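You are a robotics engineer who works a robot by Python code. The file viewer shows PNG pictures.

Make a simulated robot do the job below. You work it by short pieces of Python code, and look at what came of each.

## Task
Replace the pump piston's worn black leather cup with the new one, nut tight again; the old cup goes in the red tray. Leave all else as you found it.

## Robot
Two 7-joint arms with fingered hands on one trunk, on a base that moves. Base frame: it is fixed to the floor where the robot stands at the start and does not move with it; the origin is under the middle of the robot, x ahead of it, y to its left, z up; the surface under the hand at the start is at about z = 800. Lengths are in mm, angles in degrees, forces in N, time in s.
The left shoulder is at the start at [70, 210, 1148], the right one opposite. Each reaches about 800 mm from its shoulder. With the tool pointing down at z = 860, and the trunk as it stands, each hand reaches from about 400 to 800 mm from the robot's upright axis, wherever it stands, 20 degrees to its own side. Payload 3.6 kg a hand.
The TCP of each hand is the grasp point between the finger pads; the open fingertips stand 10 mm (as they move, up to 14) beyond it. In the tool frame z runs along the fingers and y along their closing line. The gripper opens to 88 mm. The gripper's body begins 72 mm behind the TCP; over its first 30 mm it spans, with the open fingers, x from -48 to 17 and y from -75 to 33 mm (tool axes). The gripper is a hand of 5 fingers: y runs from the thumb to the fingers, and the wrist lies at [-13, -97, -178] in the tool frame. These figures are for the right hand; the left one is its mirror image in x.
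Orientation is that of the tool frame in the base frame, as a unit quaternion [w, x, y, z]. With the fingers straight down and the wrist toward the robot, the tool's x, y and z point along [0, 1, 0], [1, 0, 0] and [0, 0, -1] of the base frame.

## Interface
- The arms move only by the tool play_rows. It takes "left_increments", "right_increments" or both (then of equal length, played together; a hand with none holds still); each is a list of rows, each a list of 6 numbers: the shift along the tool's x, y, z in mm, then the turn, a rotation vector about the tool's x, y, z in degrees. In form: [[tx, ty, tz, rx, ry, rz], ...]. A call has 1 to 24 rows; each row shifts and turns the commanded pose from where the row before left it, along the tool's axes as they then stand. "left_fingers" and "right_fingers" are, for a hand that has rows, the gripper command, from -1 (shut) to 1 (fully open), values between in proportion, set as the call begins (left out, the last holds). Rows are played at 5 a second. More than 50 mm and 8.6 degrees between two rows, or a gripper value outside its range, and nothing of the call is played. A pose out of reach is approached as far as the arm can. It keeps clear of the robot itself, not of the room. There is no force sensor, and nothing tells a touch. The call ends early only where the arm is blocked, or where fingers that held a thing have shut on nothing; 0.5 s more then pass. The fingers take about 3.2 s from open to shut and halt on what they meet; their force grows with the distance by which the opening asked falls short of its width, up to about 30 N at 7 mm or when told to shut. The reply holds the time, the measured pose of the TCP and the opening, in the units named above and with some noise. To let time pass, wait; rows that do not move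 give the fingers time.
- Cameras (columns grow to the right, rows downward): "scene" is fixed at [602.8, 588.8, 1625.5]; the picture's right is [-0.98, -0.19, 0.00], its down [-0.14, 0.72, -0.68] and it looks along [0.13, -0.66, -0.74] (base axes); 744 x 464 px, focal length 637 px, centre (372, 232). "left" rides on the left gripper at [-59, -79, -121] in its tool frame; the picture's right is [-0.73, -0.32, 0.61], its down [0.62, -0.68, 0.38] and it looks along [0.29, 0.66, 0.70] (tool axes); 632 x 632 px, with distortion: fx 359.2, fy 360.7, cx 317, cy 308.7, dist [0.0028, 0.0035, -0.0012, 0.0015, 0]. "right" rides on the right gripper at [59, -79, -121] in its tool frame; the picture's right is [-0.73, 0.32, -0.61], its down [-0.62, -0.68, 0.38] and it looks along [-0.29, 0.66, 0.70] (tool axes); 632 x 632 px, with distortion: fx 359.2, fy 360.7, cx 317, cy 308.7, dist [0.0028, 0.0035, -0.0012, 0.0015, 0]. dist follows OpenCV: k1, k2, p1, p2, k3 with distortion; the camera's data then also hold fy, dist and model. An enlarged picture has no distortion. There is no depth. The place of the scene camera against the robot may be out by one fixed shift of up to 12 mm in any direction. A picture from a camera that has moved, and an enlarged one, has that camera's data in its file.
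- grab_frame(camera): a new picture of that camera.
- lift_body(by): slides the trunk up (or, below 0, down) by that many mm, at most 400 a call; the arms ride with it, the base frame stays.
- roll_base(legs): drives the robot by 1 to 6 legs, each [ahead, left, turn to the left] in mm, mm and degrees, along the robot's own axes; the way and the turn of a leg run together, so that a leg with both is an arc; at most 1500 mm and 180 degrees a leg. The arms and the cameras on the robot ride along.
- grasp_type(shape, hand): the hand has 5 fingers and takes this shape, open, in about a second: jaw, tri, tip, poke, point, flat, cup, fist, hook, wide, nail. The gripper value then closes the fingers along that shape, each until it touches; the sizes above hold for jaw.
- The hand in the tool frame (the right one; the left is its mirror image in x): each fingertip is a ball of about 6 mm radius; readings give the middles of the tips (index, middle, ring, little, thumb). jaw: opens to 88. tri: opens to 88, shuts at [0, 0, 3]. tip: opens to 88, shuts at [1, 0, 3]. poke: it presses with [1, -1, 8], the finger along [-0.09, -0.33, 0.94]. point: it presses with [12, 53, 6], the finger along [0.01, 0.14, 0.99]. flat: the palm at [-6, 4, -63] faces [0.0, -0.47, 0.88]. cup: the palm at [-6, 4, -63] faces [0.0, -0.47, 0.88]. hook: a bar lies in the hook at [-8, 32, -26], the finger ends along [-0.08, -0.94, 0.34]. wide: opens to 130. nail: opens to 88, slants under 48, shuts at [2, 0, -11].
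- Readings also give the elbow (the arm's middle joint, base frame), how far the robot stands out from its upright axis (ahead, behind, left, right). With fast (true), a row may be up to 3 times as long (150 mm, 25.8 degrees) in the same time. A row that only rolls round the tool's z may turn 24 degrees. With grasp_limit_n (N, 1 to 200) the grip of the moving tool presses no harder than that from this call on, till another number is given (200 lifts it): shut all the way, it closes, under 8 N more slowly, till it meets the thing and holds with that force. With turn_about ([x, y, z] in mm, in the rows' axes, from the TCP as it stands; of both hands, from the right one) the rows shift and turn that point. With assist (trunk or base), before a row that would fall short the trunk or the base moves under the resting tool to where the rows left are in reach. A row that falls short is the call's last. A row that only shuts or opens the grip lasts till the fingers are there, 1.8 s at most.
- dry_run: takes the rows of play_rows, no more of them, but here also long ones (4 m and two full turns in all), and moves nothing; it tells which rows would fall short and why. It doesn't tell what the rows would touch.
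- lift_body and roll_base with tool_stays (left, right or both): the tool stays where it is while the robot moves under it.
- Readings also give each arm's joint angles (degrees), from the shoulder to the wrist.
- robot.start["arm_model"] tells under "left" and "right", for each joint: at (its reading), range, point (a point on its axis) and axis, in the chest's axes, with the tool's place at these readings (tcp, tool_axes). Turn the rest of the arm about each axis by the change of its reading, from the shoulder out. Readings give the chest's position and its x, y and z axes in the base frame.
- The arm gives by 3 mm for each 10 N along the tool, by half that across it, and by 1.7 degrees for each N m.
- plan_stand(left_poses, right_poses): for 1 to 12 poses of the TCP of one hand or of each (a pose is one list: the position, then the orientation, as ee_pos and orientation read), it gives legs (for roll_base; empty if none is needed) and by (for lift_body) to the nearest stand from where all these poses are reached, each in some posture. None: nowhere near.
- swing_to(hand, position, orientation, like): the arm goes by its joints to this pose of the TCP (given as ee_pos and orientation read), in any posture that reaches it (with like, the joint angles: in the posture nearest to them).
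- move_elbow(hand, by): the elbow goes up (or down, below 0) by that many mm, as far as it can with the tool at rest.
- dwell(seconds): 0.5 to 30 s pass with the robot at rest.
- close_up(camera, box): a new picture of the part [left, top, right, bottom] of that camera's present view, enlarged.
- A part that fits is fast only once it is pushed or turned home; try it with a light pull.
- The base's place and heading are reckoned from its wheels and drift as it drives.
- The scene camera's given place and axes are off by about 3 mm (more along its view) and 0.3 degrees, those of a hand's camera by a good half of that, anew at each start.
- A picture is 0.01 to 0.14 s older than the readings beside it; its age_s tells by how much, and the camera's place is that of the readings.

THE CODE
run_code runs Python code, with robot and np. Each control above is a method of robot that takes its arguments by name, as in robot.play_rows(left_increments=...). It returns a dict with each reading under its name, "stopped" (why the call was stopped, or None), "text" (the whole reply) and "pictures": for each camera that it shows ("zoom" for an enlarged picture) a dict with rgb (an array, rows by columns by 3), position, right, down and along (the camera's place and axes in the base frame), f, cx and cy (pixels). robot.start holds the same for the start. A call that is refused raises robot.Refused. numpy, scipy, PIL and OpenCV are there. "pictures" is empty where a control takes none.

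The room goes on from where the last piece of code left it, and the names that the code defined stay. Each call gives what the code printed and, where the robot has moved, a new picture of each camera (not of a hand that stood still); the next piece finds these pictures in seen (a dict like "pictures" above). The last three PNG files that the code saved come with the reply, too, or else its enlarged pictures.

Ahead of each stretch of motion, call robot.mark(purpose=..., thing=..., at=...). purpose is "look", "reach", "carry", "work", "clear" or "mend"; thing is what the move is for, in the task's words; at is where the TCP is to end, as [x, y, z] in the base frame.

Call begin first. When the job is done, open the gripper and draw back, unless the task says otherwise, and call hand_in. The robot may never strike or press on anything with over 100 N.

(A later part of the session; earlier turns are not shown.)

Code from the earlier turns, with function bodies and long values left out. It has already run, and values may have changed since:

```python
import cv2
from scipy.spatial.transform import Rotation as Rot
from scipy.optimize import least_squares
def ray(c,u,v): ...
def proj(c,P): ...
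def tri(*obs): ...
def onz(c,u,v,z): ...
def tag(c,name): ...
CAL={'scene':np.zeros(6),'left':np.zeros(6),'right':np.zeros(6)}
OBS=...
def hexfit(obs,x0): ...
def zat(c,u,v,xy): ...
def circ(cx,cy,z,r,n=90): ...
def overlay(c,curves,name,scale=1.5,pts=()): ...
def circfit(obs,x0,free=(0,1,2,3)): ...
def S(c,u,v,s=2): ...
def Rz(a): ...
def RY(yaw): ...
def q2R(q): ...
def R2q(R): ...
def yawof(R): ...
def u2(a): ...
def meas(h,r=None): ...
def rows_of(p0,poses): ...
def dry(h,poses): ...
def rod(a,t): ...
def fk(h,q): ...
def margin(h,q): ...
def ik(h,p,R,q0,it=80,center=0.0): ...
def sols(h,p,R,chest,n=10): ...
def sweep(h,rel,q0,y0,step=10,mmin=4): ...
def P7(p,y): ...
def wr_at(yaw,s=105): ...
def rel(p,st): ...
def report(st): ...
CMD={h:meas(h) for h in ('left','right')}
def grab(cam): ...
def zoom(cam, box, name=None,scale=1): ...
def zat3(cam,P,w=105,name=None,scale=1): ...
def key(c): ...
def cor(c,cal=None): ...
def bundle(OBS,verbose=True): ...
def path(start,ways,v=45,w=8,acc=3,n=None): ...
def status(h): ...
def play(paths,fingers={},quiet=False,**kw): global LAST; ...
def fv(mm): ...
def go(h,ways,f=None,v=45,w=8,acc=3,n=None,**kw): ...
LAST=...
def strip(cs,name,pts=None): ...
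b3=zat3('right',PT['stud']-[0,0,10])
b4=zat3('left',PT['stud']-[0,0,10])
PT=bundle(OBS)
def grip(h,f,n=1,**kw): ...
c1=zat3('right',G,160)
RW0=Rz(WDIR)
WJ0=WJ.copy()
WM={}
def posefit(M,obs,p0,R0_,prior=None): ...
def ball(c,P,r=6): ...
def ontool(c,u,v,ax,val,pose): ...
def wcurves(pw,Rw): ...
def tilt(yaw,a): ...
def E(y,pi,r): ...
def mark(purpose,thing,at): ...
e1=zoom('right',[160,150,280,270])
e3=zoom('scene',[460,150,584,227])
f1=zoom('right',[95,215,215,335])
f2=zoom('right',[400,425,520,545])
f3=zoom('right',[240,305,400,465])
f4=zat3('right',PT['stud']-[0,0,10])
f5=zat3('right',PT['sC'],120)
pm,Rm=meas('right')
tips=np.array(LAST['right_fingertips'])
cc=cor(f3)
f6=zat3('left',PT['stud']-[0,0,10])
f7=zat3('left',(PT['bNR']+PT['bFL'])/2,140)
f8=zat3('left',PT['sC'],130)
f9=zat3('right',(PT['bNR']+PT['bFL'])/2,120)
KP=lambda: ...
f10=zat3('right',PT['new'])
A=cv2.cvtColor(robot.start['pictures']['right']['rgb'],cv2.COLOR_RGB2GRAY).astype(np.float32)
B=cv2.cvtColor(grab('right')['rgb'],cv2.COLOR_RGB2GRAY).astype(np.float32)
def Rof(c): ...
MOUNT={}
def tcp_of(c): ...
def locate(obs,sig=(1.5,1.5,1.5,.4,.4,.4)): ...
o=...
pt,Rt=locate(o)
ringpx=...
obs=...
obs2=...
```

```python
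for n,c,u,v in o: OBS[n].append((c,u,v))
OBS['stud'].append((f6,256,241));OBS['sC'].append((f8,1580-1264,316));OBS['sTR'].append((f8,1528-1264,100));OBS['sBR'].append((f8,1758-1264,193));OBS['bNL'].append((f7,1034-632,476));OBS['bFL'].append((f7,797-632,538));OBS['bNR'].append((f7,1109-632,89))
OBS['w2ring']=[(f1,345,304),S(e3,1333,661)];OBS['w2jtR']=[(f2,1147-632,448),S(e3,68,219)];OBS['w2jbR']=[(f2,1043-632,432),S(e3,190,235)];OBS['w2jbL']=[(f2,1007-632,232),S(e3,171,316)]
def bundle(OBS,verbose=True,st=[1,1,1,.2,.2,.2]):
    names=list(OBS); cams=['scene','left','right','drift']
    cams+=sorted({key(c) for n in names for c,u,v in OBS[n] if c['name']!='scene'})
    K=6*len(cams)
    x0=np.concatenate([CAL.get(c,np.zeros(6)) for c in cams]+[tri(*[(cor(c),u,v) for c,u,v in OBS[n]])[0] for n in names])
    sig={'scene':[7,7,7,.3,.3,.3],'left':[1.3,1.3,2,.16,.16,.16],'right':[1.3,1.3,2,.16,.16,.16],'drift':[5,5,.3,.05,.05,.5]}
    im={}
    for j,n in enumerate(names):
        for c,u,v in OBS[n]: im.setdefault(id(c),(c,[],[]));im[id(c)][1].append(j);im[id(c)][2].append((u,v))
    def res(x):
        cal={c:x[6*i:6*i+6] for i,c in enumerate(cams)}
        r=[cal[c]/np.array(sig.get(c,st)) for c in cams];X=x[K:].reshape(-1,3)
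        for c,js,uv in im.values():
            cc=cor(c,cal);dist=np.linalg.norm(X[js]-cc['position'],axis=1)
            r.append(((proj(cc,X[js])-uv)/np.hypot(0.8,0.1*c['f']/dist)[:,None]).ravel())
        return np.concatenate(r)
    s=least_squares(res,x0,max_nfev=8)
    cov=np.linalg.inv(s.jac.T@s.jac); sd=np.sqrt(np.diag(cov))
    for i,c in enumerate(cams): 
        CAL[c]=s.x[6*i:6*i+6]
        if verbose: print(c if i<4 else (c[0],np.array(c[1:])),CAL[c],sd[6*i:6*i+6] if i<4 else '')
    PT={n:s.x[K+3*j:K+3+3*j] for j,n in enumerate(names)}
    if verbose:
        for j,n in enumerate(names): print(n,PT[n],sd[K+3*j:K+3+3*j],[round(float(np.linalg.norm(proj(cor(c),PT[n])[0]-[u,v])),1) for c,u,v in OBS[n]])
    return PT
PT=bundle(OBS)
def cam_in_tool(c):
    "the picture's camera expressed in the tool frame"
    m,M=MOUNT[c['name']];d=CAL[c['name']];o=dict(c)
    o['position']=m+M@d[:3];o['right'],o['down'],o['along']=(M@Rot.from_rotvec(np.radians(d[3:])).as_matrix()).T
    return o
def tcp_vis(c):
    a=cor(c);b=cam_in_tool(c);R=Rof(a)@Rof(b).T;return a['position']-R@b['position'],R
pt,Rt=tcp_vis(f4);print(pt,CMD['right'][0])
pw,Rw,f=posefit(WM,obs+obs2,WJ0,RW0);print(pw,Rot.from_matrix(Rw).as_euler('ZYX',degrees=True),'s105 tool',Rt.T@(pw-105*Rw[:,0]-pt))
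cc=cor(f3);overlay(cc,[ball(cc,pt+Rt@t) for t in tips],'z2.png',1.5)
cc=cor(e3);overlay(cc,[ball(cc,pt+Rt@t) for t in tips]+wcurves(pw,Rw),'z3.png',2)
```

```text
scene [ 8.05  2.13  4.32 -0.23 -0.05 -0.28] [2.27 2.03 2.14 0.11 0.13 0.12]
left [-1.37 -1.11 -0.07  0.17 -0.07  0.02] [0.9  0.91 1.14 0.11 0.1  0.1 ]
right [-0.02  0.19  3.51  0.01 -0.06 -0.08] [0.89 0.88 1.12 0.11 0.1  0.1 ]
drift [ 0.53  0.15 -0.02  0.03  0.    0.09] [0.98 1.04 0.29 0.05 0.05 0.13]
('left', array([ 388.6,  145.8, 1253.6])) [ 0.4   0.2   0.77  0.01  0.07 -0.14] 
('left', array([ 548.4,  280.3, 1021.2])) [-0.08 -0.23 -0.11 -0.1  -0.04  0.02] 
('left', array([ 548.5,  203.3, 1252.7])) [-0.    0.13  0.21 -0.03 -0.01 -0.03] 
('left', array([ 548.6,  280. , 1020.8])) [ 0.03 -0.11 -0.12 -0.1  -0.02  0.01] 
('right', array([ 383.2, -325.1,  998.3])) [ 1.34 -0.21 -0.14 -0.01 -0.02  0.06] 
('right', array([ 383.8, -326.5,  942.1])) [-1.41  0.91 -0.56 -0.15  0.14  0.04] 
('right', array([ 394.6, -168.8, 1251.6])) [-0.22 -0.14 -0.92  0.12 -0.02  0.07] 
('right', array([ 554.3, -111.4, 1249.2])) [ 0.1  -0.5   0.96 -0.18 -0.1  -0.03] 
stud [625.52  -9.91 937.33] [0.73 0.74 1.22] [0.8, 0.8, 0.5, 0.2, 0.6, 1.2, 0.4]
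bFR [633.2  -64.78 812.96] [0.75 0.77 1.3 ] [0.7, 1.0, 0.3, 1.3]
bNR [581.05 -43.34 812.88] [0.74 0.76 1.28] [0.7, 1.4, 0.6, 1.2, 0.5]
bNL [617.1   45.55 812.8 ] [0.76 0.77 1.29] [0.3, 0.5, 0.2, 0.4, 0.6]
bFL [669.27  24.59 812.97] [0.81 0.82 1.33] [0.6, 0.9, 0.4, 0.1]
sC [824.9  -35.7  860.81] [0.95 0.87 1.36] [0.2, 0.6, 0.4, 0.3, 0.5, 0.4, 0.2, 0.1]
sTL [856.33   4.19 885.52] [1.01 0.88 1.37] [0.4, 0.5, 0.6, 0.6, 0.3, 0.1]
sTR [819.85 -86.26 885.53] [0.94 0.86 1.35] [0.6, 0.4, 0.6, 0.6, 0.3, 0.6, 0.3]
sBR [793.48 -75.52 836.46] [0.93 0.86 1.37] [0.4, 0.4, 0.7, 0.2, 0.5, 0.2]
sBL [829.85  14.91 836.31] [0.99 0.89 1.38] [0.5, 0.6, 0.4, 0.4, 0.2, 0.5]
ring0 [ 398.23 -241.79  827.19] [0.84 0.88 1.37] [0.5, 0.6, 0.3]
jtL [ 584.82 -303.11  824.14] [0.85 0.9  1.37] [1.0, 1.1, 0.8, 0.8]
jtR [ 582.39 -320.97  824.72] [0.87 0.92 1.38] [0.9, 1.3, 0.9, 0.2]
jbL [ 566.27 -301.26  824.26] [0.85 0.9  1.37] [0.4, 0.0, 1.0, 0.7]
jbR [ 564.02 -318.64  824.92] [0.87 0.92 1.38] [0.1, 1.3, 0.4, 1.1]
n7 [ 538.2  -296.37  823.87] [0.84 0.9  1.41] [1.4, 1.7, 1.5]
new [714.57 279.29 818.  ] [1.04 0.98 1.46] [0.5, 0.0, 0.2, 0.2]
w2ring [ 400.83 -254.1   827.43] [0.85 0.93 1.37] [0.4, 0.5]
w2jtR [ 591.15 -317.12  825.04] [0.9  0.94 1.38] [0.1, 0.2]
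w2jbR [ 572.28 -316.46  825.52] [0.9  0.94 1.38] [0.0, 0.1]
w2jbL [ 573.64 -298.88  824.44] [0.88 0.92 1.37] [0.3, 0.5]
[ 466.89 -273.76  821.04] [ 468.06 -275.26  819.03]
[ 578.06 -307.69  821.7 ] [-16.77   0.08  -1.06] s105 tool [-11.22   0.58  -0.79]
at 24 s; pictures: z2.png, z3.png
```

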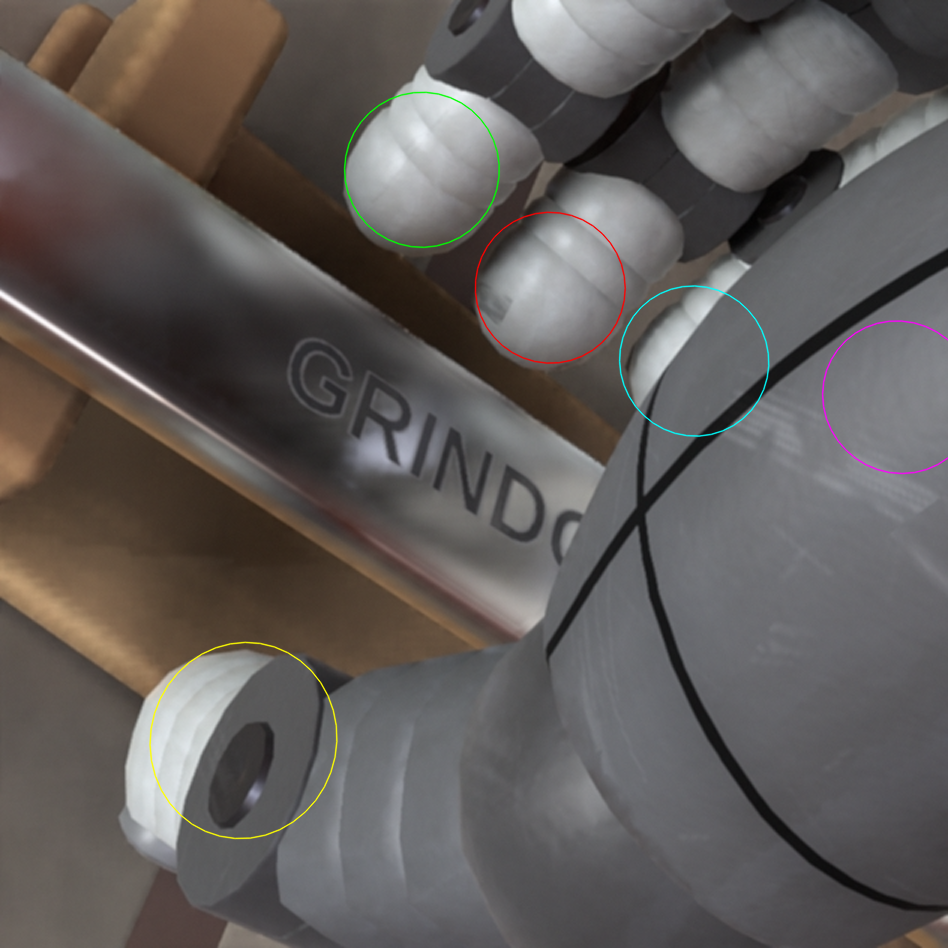

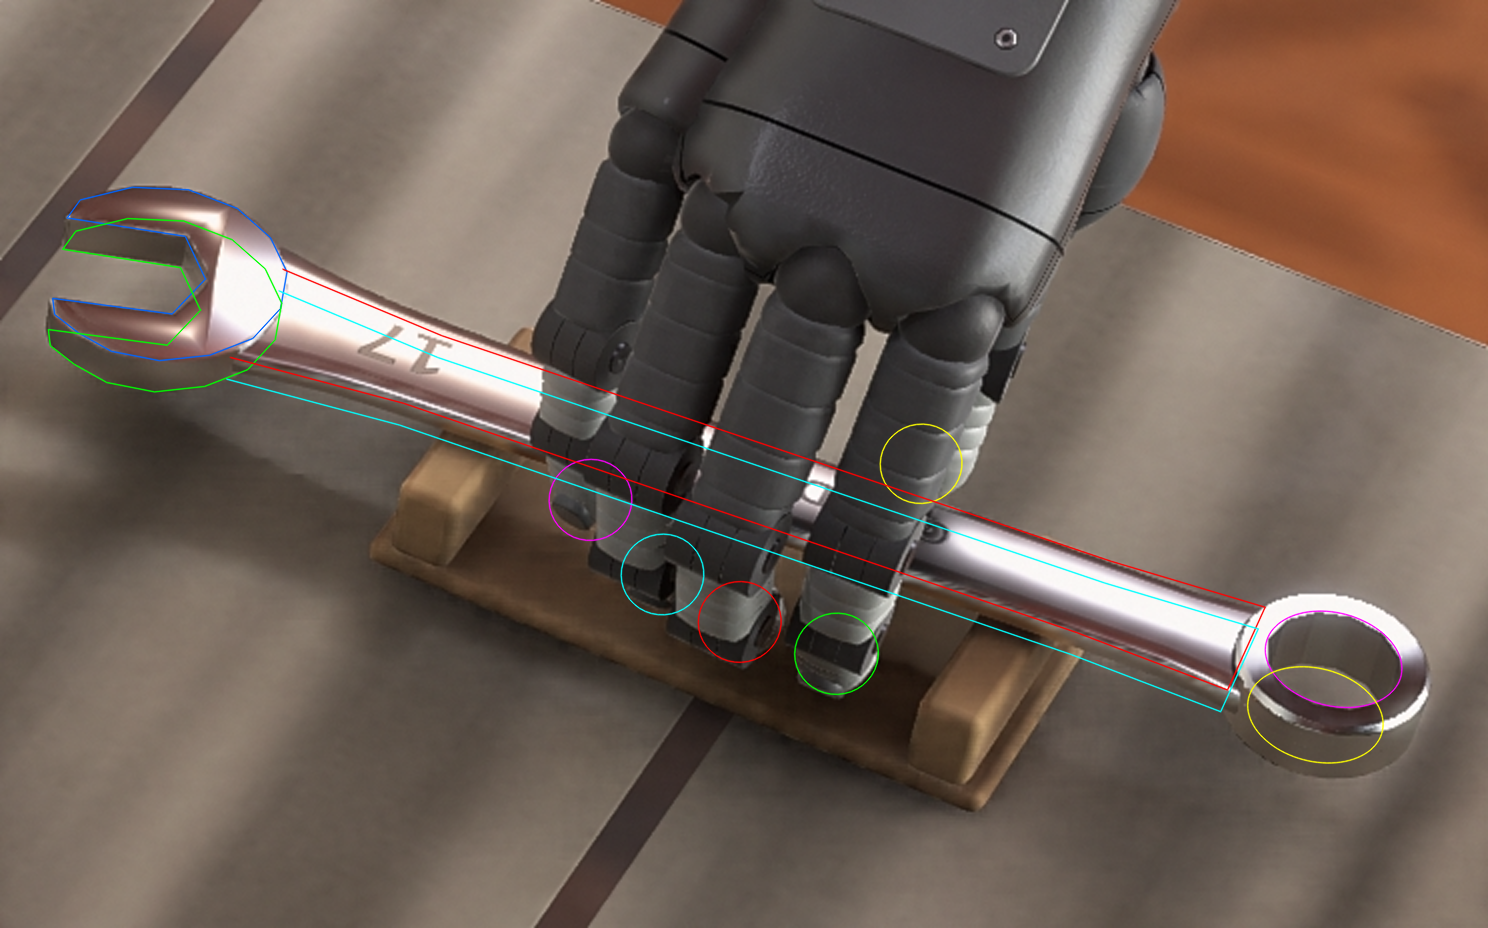

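```python
CMD['right']=(pt.copy(),CMD['right'][1])
wy=Rot.from_matrix(Rw).as_euler('ZYX',degrees=True)[0]
G=pw+Rw@[-100,-0.7,0]+[0,0,2.8]
mark('reach','wrench',G)
go('right',[(G,RY(wy+90))],v=8,w=4,acc=2)
grip('right',-1,1,grasp_limit_n=6)
def look_w():
    a=zat3('right',pw+Rw@WM['ring0'],125);b=zat3('right',pw+Rw@[-10,-3,3],125);c=zoom('right',[250,295,390,435]);s=zat3('scene',pw+Rw@[-92,0,0],110)
    return a,b,c,s
g1,g2,g3,g4=look_w()
strip([g1,g2,g3],'z1.png');overlay(cor(g4),wcurves(pw,Rw),'z2.png',2)
```

```text
right t 24.8 pos [ 481.6 -278.1  825.1] yaw 72.86 err [-0.51  1.4   0.45] [ 0.16  0.32 -0.36] w 32.4 q [-37.  66.  22. 119.  98. -65. -64.] stop None
right t 26.6 pos [ 481.7 -277.9  825.4] yaw 72.86 err [-0.41  1.6   0.75] [ 0.03  0.23 -0.36] w 12.1 q [-37.  66.  23. 119.  98. -65. -64.] stop None
[[5.6, 12.4, 3.9], [-8.4, 10.4, 4.3], [-23.4, 10.7, -0.8], [-36.1, 6.6, -10.2], [0.8, -14.2, 2.7]]
at 27 s; pictures: scene, right, z1.png, z2.png
```

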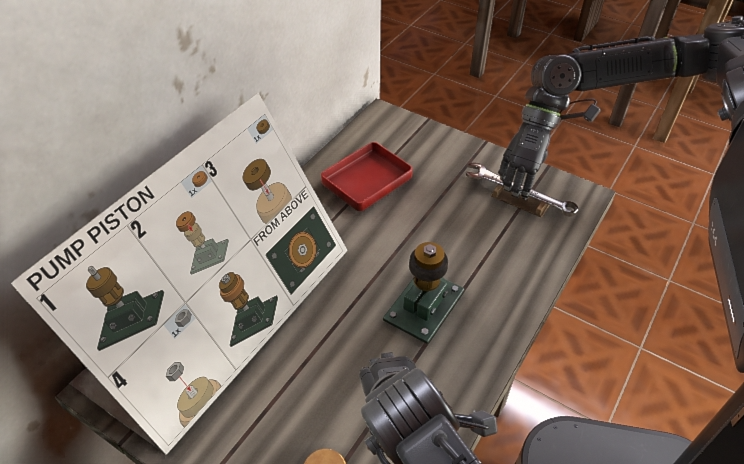

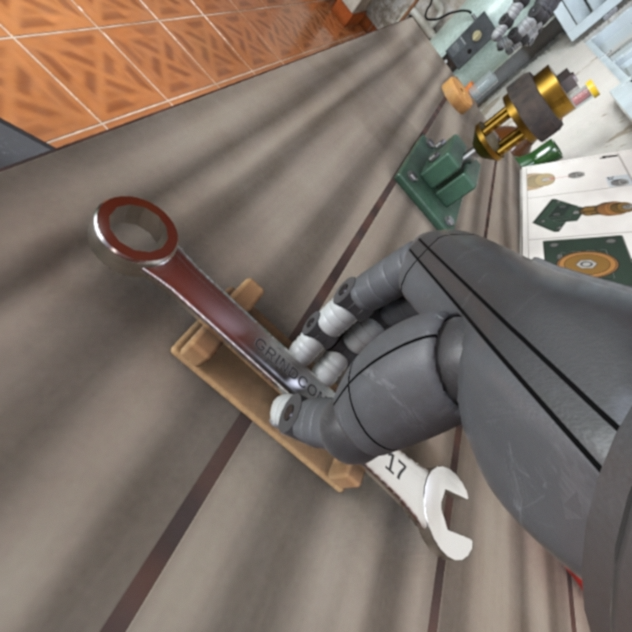

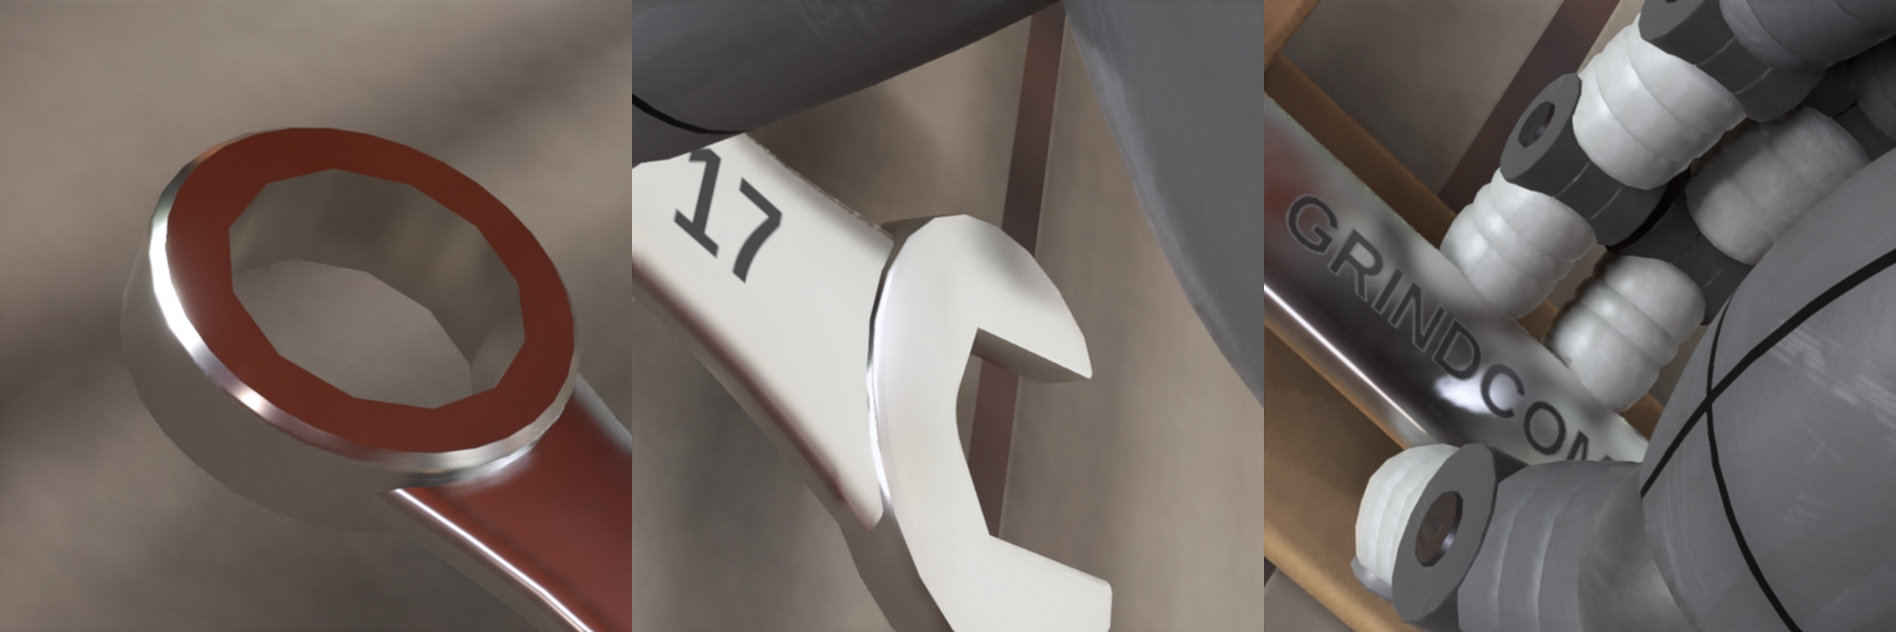

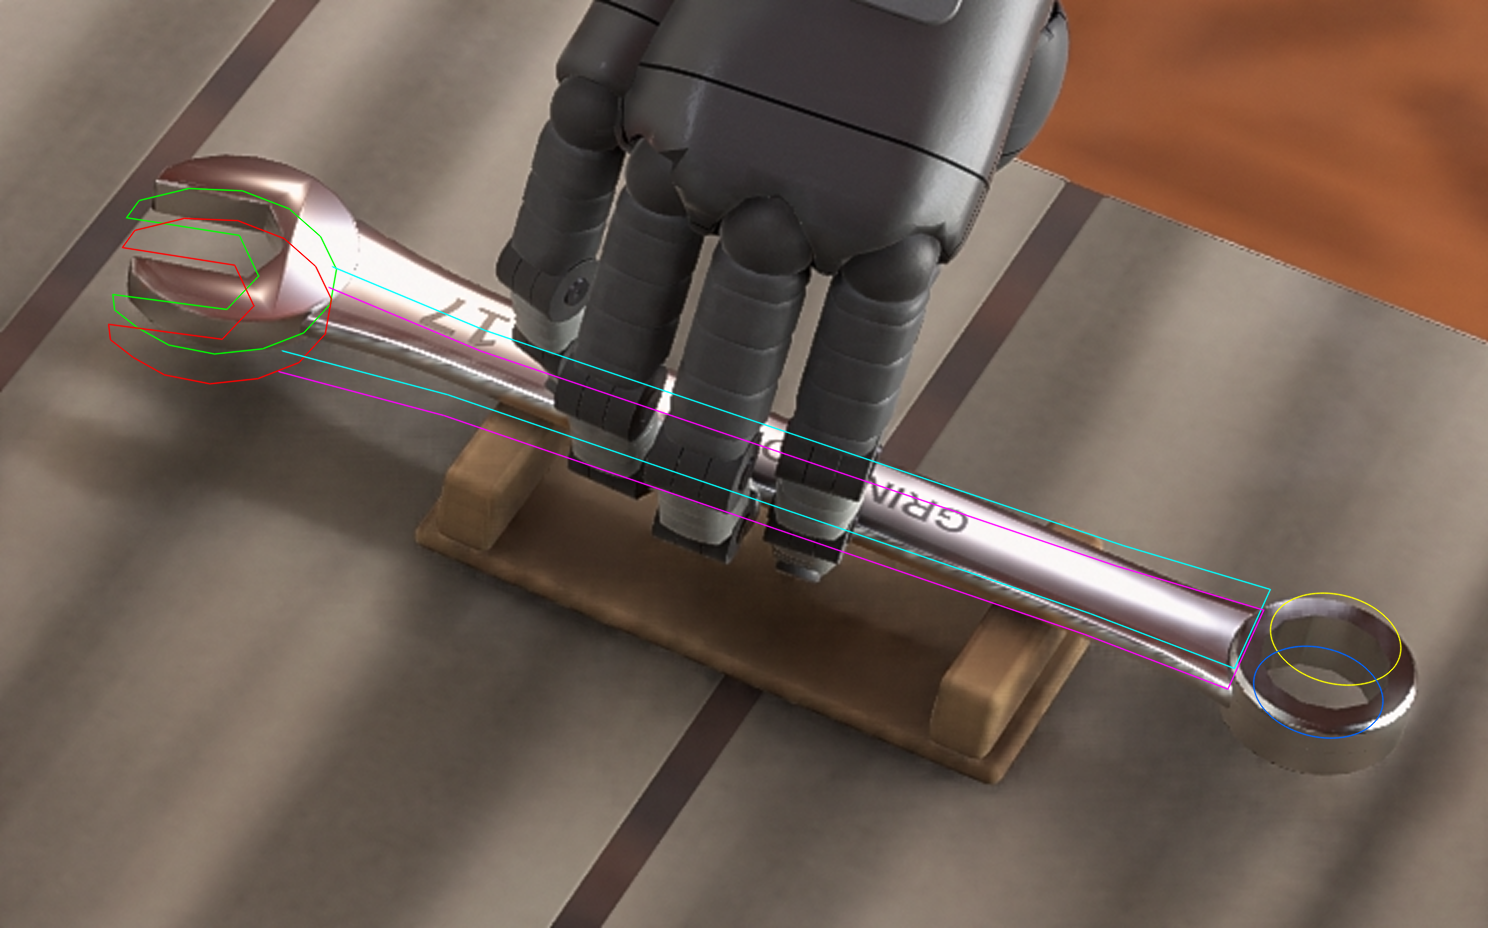

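```python
NUT=np.r_[PT['stud'][:2],932.0]
def hand_for(pj,wyaw,prel,Rrel):
    R=Rz(wyaw)@Rrel.T;return pj-R@prel,R
Rrel=RY(90).T@Rz(-4.5);prel=np.array([-100,-8,2.8])
pre=hand_for(NUT-45*u2(-22.9)+[0,0,8],-22.9-15.3,prel,Rrel);print(pre[0],yawof(pre[1]))
mark('carry','wrench',pre[0])
c,C=CMD['right']
go('right',[(c+[0,0,25],C)],v=9,acc=2);print(LAST['right_fingertips'])
h1=zoom('right',[75,175,200,300]);h2=zoom('right',[375,445,500,570]);h3=zoom('right',[250,295,390,435]);h4=zat3('scene',pw+Rw@[-92,0,25],110)
strip([h1,h2,h3],'z1.png');overlay(cor(h4),[],'z2.png',2)
ph=path(CMD['right'],[(c+[0,40,125],RY(70)),(pre[0]+[-25,-50,8],pre[1]),pre])
print(len(ph),dry('right',ph+[hand_for(NUT,a,prel,Rrel) for a in (-38,-20,0,20,40,60)])[:300])
```

```text
[505.31  69.74 942.8 ] 56.29999999999999
t: 28.2
left_ee_pos: [630.8, 223.4, 899.9]
left_orientation: [-0.002, 0.988, 0.157, 0.0]
left_width: 87.7
left_shape: jaw
left_fingertips: [[-5.3, 49.3, 2.5], [8.5, 50.0, 2.8], [22.9, 49.5, -0.2], [36.2, 47.7, -16.0], [0.3, -50.0, 0.4]]
left_joint angles: [70.5, 60.4, -78.3, 109.6, 96.2, -54.8, -29.4]
left_elbow: [395.7, 523.3, 1094.7]
right_ee_pos: [482.0, -277.6, 848.8]
right_orientation: [-0.002, 0.146, 0.989, 0.001]
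right_width: 0.0
right_shape: jaw
right_fingertips: [[5.3, 4.0, 3.7], [-9.1, 2.7, 3.4], [-22.9, 3.5, -0.3], [-36.3, 4.5, -9.5], [0.4, -6.3, 2.8]]
right_joint angles: [-38.3, 66.3, 27.7, 121.2, 99.6, -68.8, -61.3]
right_elbow: [182.4, -440.8, 1045.3]
right joints allow a turn about the tool's z of: [70.0, -40.0]
trunk travel left (down, up): [-683.0, 257.0]
robot x, y, heading: [156.5, 55.8, 0.0]
stands out: [529.0, 267.0, 532.0, 568.0]
chest position: [160.5, 54.3, 1146.9]
chest axes: [[1.0, 0.0023, -0.0018], [-0.0023, 1.0, 0.0004], [0.0018, -0.0004, 1.0]]
stopped in row 4 (right hand): the held thing left the tool; the commanded pose is now the measured one
right t 28.2 pos [ 482.  -277.6  848.8] yaw 73.2 err [-0.11  1.9  -0.85] [ 0.15  0.21 -0.02] w 0.0 q [-38.  66.  28. 121. 100. -69. -61.] stop stopped in row 4 (right hand): the held thing left the tool; the commanded pose is now the measured one
[[5.3, 4.0, 3.7], [-9.1, 2.7, 3.4], [-22.9, 3.5, -0.3], [-36.3, 4.5, -9.5], [0.4, -6.3, 2.8]]
11 right hand would fall short: row 5, 6, 7, 8, 9, 10, 11, 12 (row 5: joint 4 at its end (1 is at the shoulder); short by 8.0 mm and 0.0 degrees; another posture of the arm reaches the last pose; with assist the robot looks for a place from which the rows are in reach)
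right fingertips at the last pose
at 28 s; pictures: scene, right, z1.png, z2.png
```

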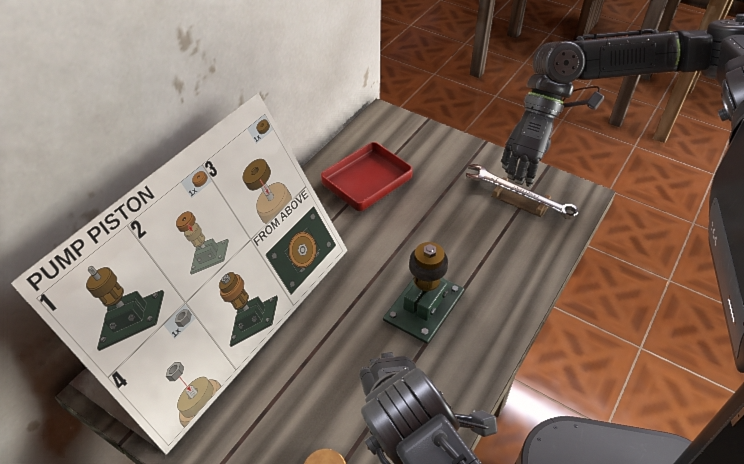

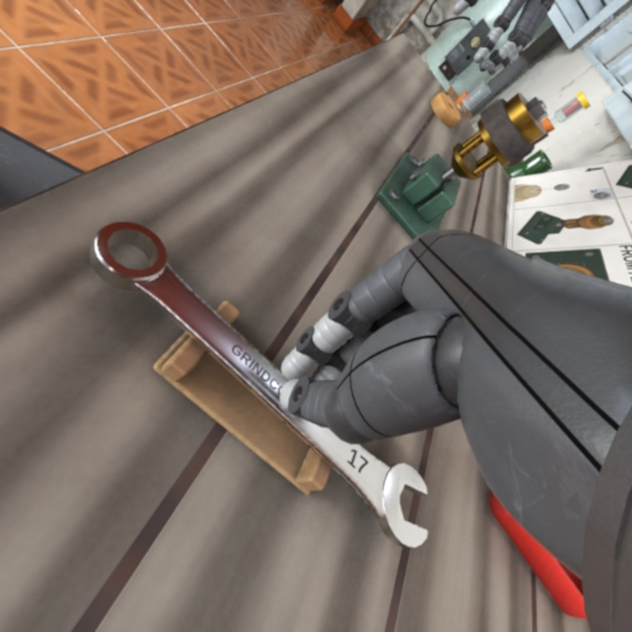

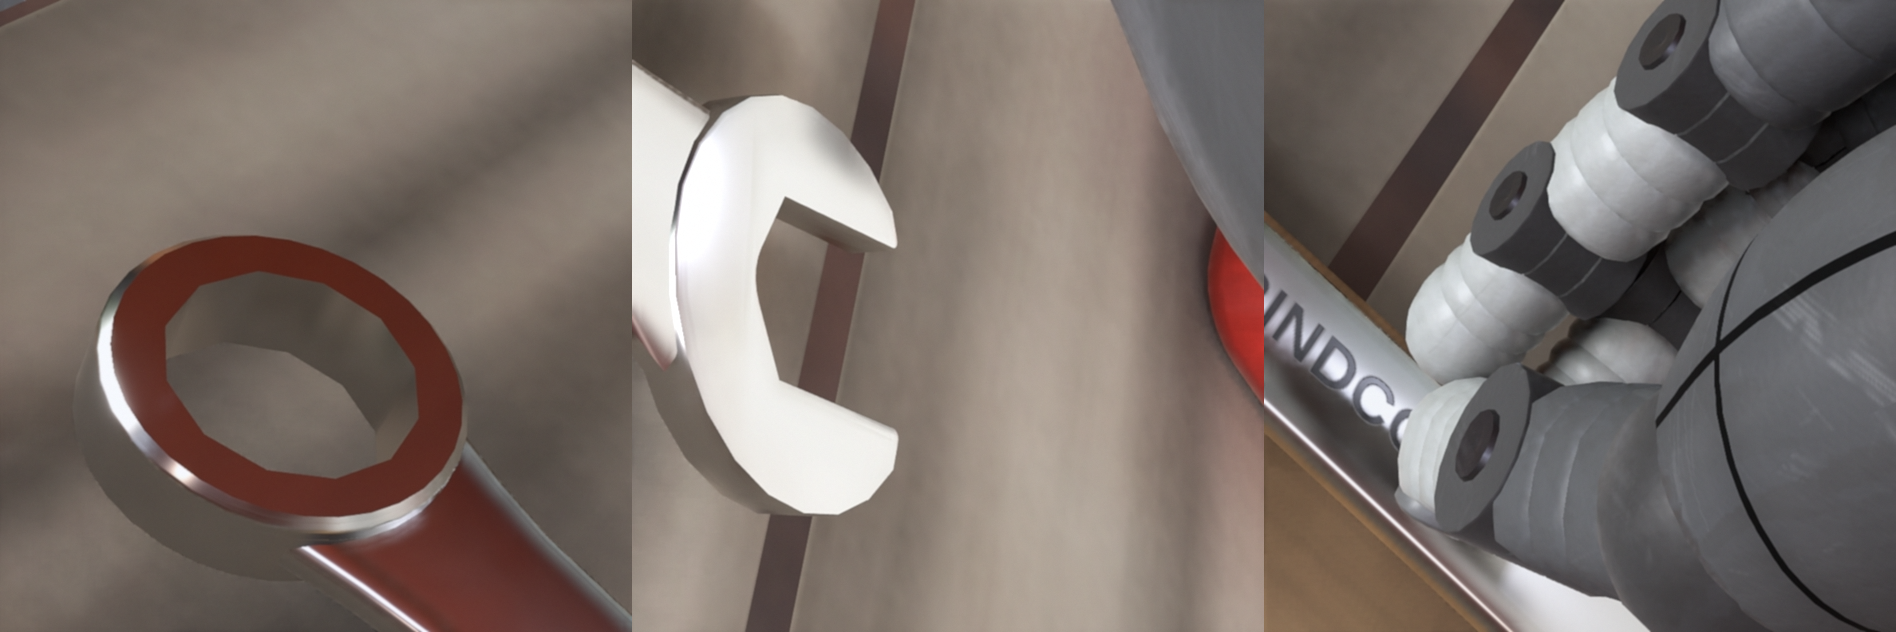

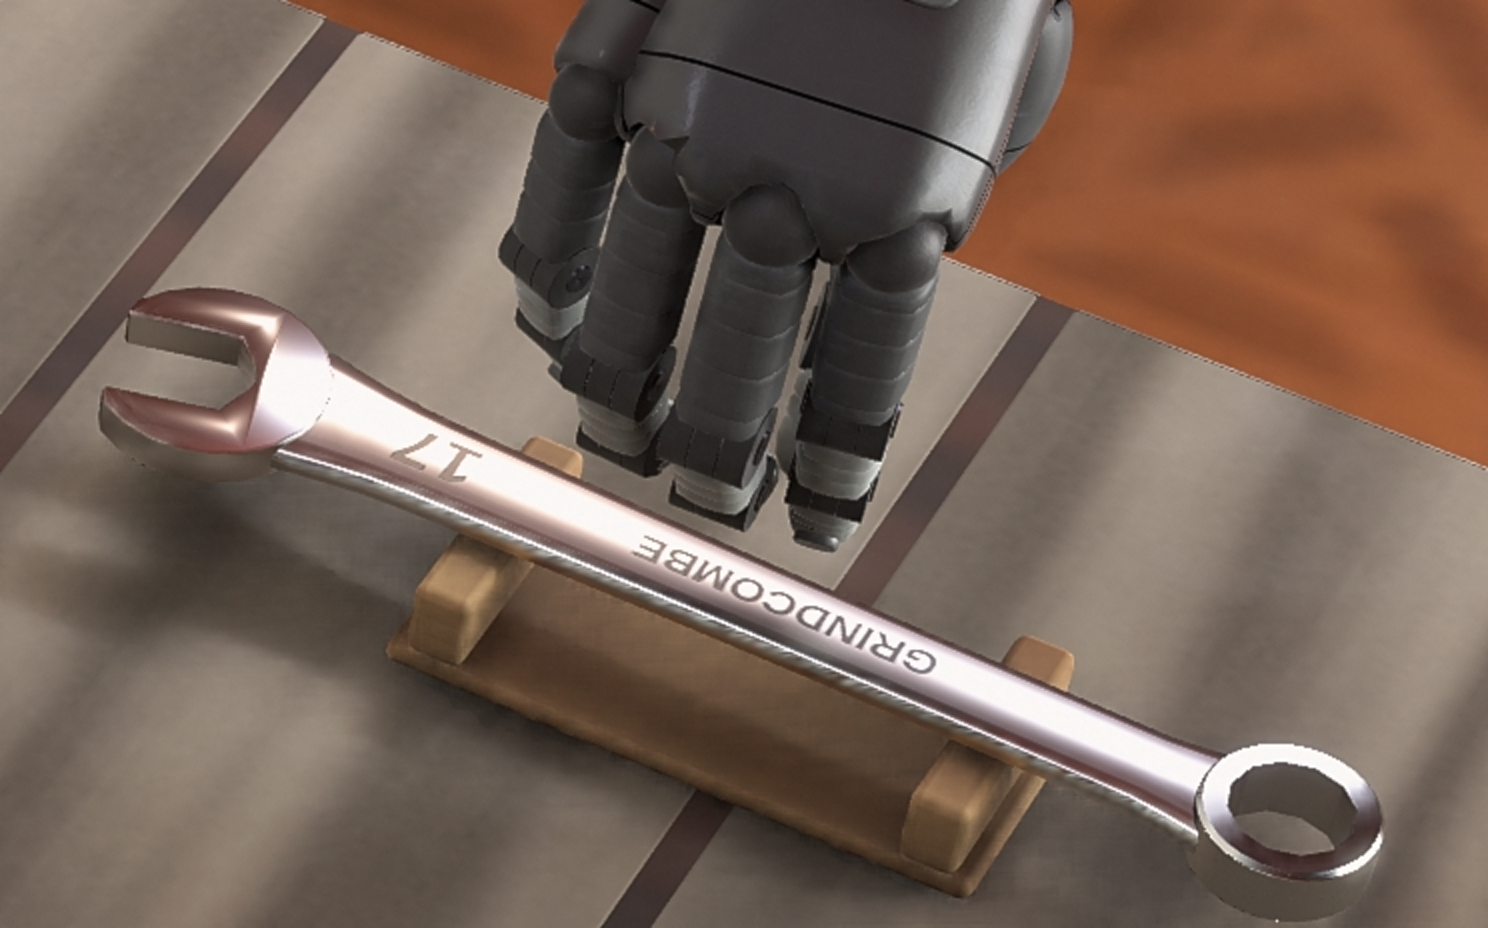

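```python
def posefit_tool(M,obs,p0,R0_,prior=None):
    cc=[(cam_in_tool(c),M[k],u,v) for k,c,u,v in obs]
    def res(x):
        R=Rot.from_rotvec(np.radians(x[3:])).as_matrix()@R0_
        r=[proj(c,p0+x[:3]+R@m)[0]-[u,v] for c,m,u,v in cc]
        if prior is not None:r.append(x/np.array(prior))
        return np.concatenate(r)
    s=least_squares(res,np.zeros(6))
    return p0+s.x[:3],Rot.from_rotvec(np.radians(s.x[3:])).as_matrix()@R0_,s.fun
def relang(Rr): return Rot.from_matrix(RY(90)@Rr).as_euler('ZYX',degrees=True)
ringpx=[(495,388),(524,341),(518,280),(477,223),(410,183),(335,169),(267,183),(228,230),(233,291),(279,355),(354,398),(432,408)]
ob=[('r%d'%i,g1,*q) for i,q in enumerate(ringpx)]+[('jbR',g2,989-632,535),('jtR',g2,1109-632,581),('jbL',g2,979-632,327),('jtL',g2,1091-632,378)]
pr_,Rr,f=posefit_tool(WM,ob,prel,Rrel);print('attempt 2',pr_,relang(Rr),np.abs(f).max())
for s in (77,91,100,105): print(s,pr_+Rr@[-s,8,0],pr_+Rr@[-s,-9,0])
ob=[o_ for o_ in obs if o_[0]!='n7']
pr_,Rr,f=posefit_tool(WM,ob,prel,Rrel);print('before',pr_,relang(Rr),np.abs(f).max(),pr_+Rr@[-105,0,0])
ringpx=[(392,459),(418,419),(416,366),(382,315),(324,281),(258,271),(199,286),(165,325),(166,378),(203,433),(267,469),(338,478)]
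ob=[('r%d'%i,h1,*q) for i,q in enumerate(ringpx)]+[('jbR',h2,779-632,379),('jtR',h2,897-632,431),('jbL',h2,786-632,196),('jtL',h2,897-632,248)]
pr_,Rr,f=posefit_tool(WM,ob,prel,Rrel);print('now',pr_,relang(Rr),np.abs(f).max(),pr_+Rr@[-100,0,0])
ob2=[('jtR',*S(h4,131,310)),('jtL',*S(h4,106,388)),('jbL',*S(h4,219,410)),('jbR',*S(h4,243,336)),('ring0',*S(h4,1290,808))]
pw,Rw,f=posefit(WM,ob2,np.r_[WJ0[:2],821.5],RW0,prior=[50,50,.01,.01,.01,50]);print(pw,Rot.from_matrix(Rw).as_euler('ZYX',degrees=True),f)
print('TCP vis',pw-100*Rw[:,0]-meas('right')[1]@(pr_+Rr@[-100,0,0]),meas('right')[0])
i1=zoom('right',[150,260,260,370]);i2=zoom('scene',[490,165,560,210]);i3=zat3('left',pw)
ct=cam_in_tool(i1);overlay(ct,wcurves(pr_,Rr),'z1.png',1.5);strip([i2,i3],'z2.png')
```

```text
attempt 2 [-100.47   -8.54    3.21] [-4.24  0.09 -1.85] 2.174174646473489
77 [-24.27   5.12   3.34] [-23.02 -11.82   2.79]
91 [-10.31   6.16   3.31] [ -9.05 -10.79   2.77]
100 [-1.33  6.82  3.3 ] [ -0.08 -10.12   2.75]
105 [3.65 7.19 3.29] [ 4.91 -9.75  2.74]
before [-115.85    9.53   -0.45] [ 5.07  0.33 -1.66] 2.6578722098305434 [-11.26   0.25  -1.05]
now [-99.1   -5.74  28.19] [-5.67  0.2  -1.68] 2.2006150017426194 [ 0.41  4.14 27.85]
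[ 574.22 -312.59  821.5 ] [-22.42   0.    -0.  ] [ 0.03  1.67 -0.6  -2.01 -0.1  -1.22 -0.15  1.13  0.77  0.33  0.1  -0.04 -0.01 -0.02  0.01 -0.01]
TCP vis [ 481.08 -278.6   849.35] [ 482.  -277.6  848.8]
at 28 s; pictures: z1.png, z2.png
```

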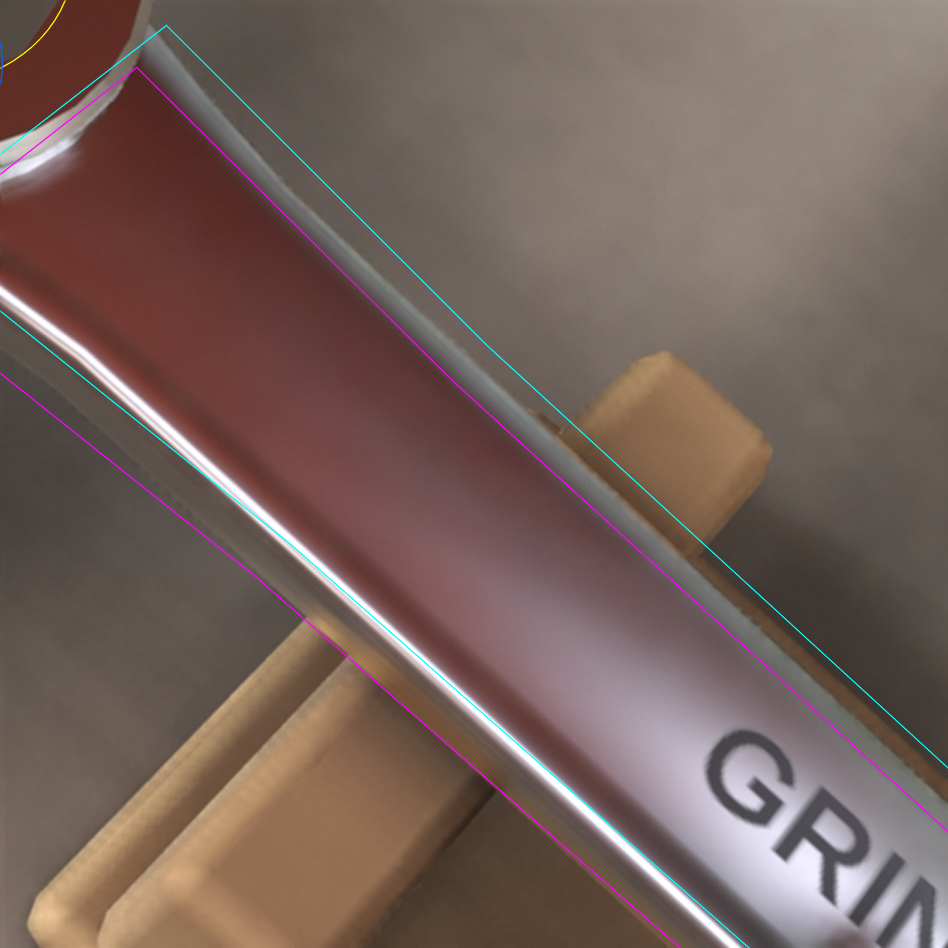

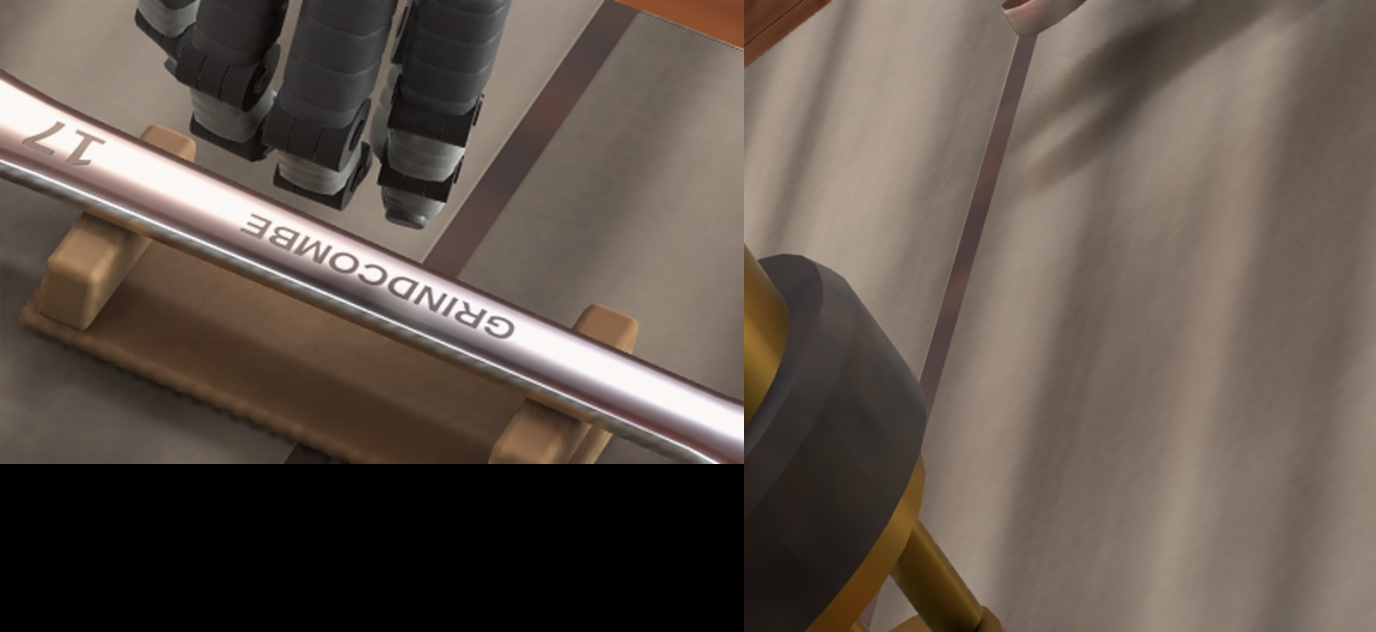

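```python
CMD['right']=(np.array([481.3,-278.4,849.3]),RY(73.22))
G=pw+Rw@[-98,0.3,0]+[0,0,0.3]
mark('reach','wrench',G)
c,C=CMD['right']
ph=path(CMD['right'],[(G+[0,0,16],RY(-22.4+93)),(G,RY(-22.4+93))],v=5,w=3,acc=2)
play({'right':[CMD['right']]*2+ph},{'right':fv(36)},grasp_limit_n=12)
if LAST['right_width']>30:
    grip('right',-1,1,grasp_limit_n=12)
def wpics():
    a=zoom('right',[75,175,200,300]);b=zoom('right',[375,445,500,570]);c=zoom('right',[250,295,390,435]);strip([a,b,c],'z1.png');return a,b,c
j1,j2,j3=wpics();j4=zat3('scene',pw+Rw@[-92,0,10],110);overlay(cor(j4),wcurves(pw,Rw),'z2.png',2)
```

```text
right t 31.3 pos [ 484.9 -274.7  823.3] yaw 70.89 err [1.16 0.24 1.5 ] [0.17 0.32 0.29] w 35.3 q [-37.  66.  21. 120.  97. -64. -60.] stop None
right t 33.1 pos [ 484.9 -275.   823.6] yaw 70.89 err [ 1.16 -0.06  1.8 ] [0.17 0.32 0.29] w 11.1 q [-37.  66.  22. 120.  97. -64. -61.] stop None
[[5.4, 12.3, 2.2], [-8.8, 11.4, 4.2], [-22.8, 9.0, -0.6], [-35.1, 8.1, -9.5], [1.5, -12.6, 2.1]]
at 33 s; pictures: scene, right, z1.png, z2.png
```

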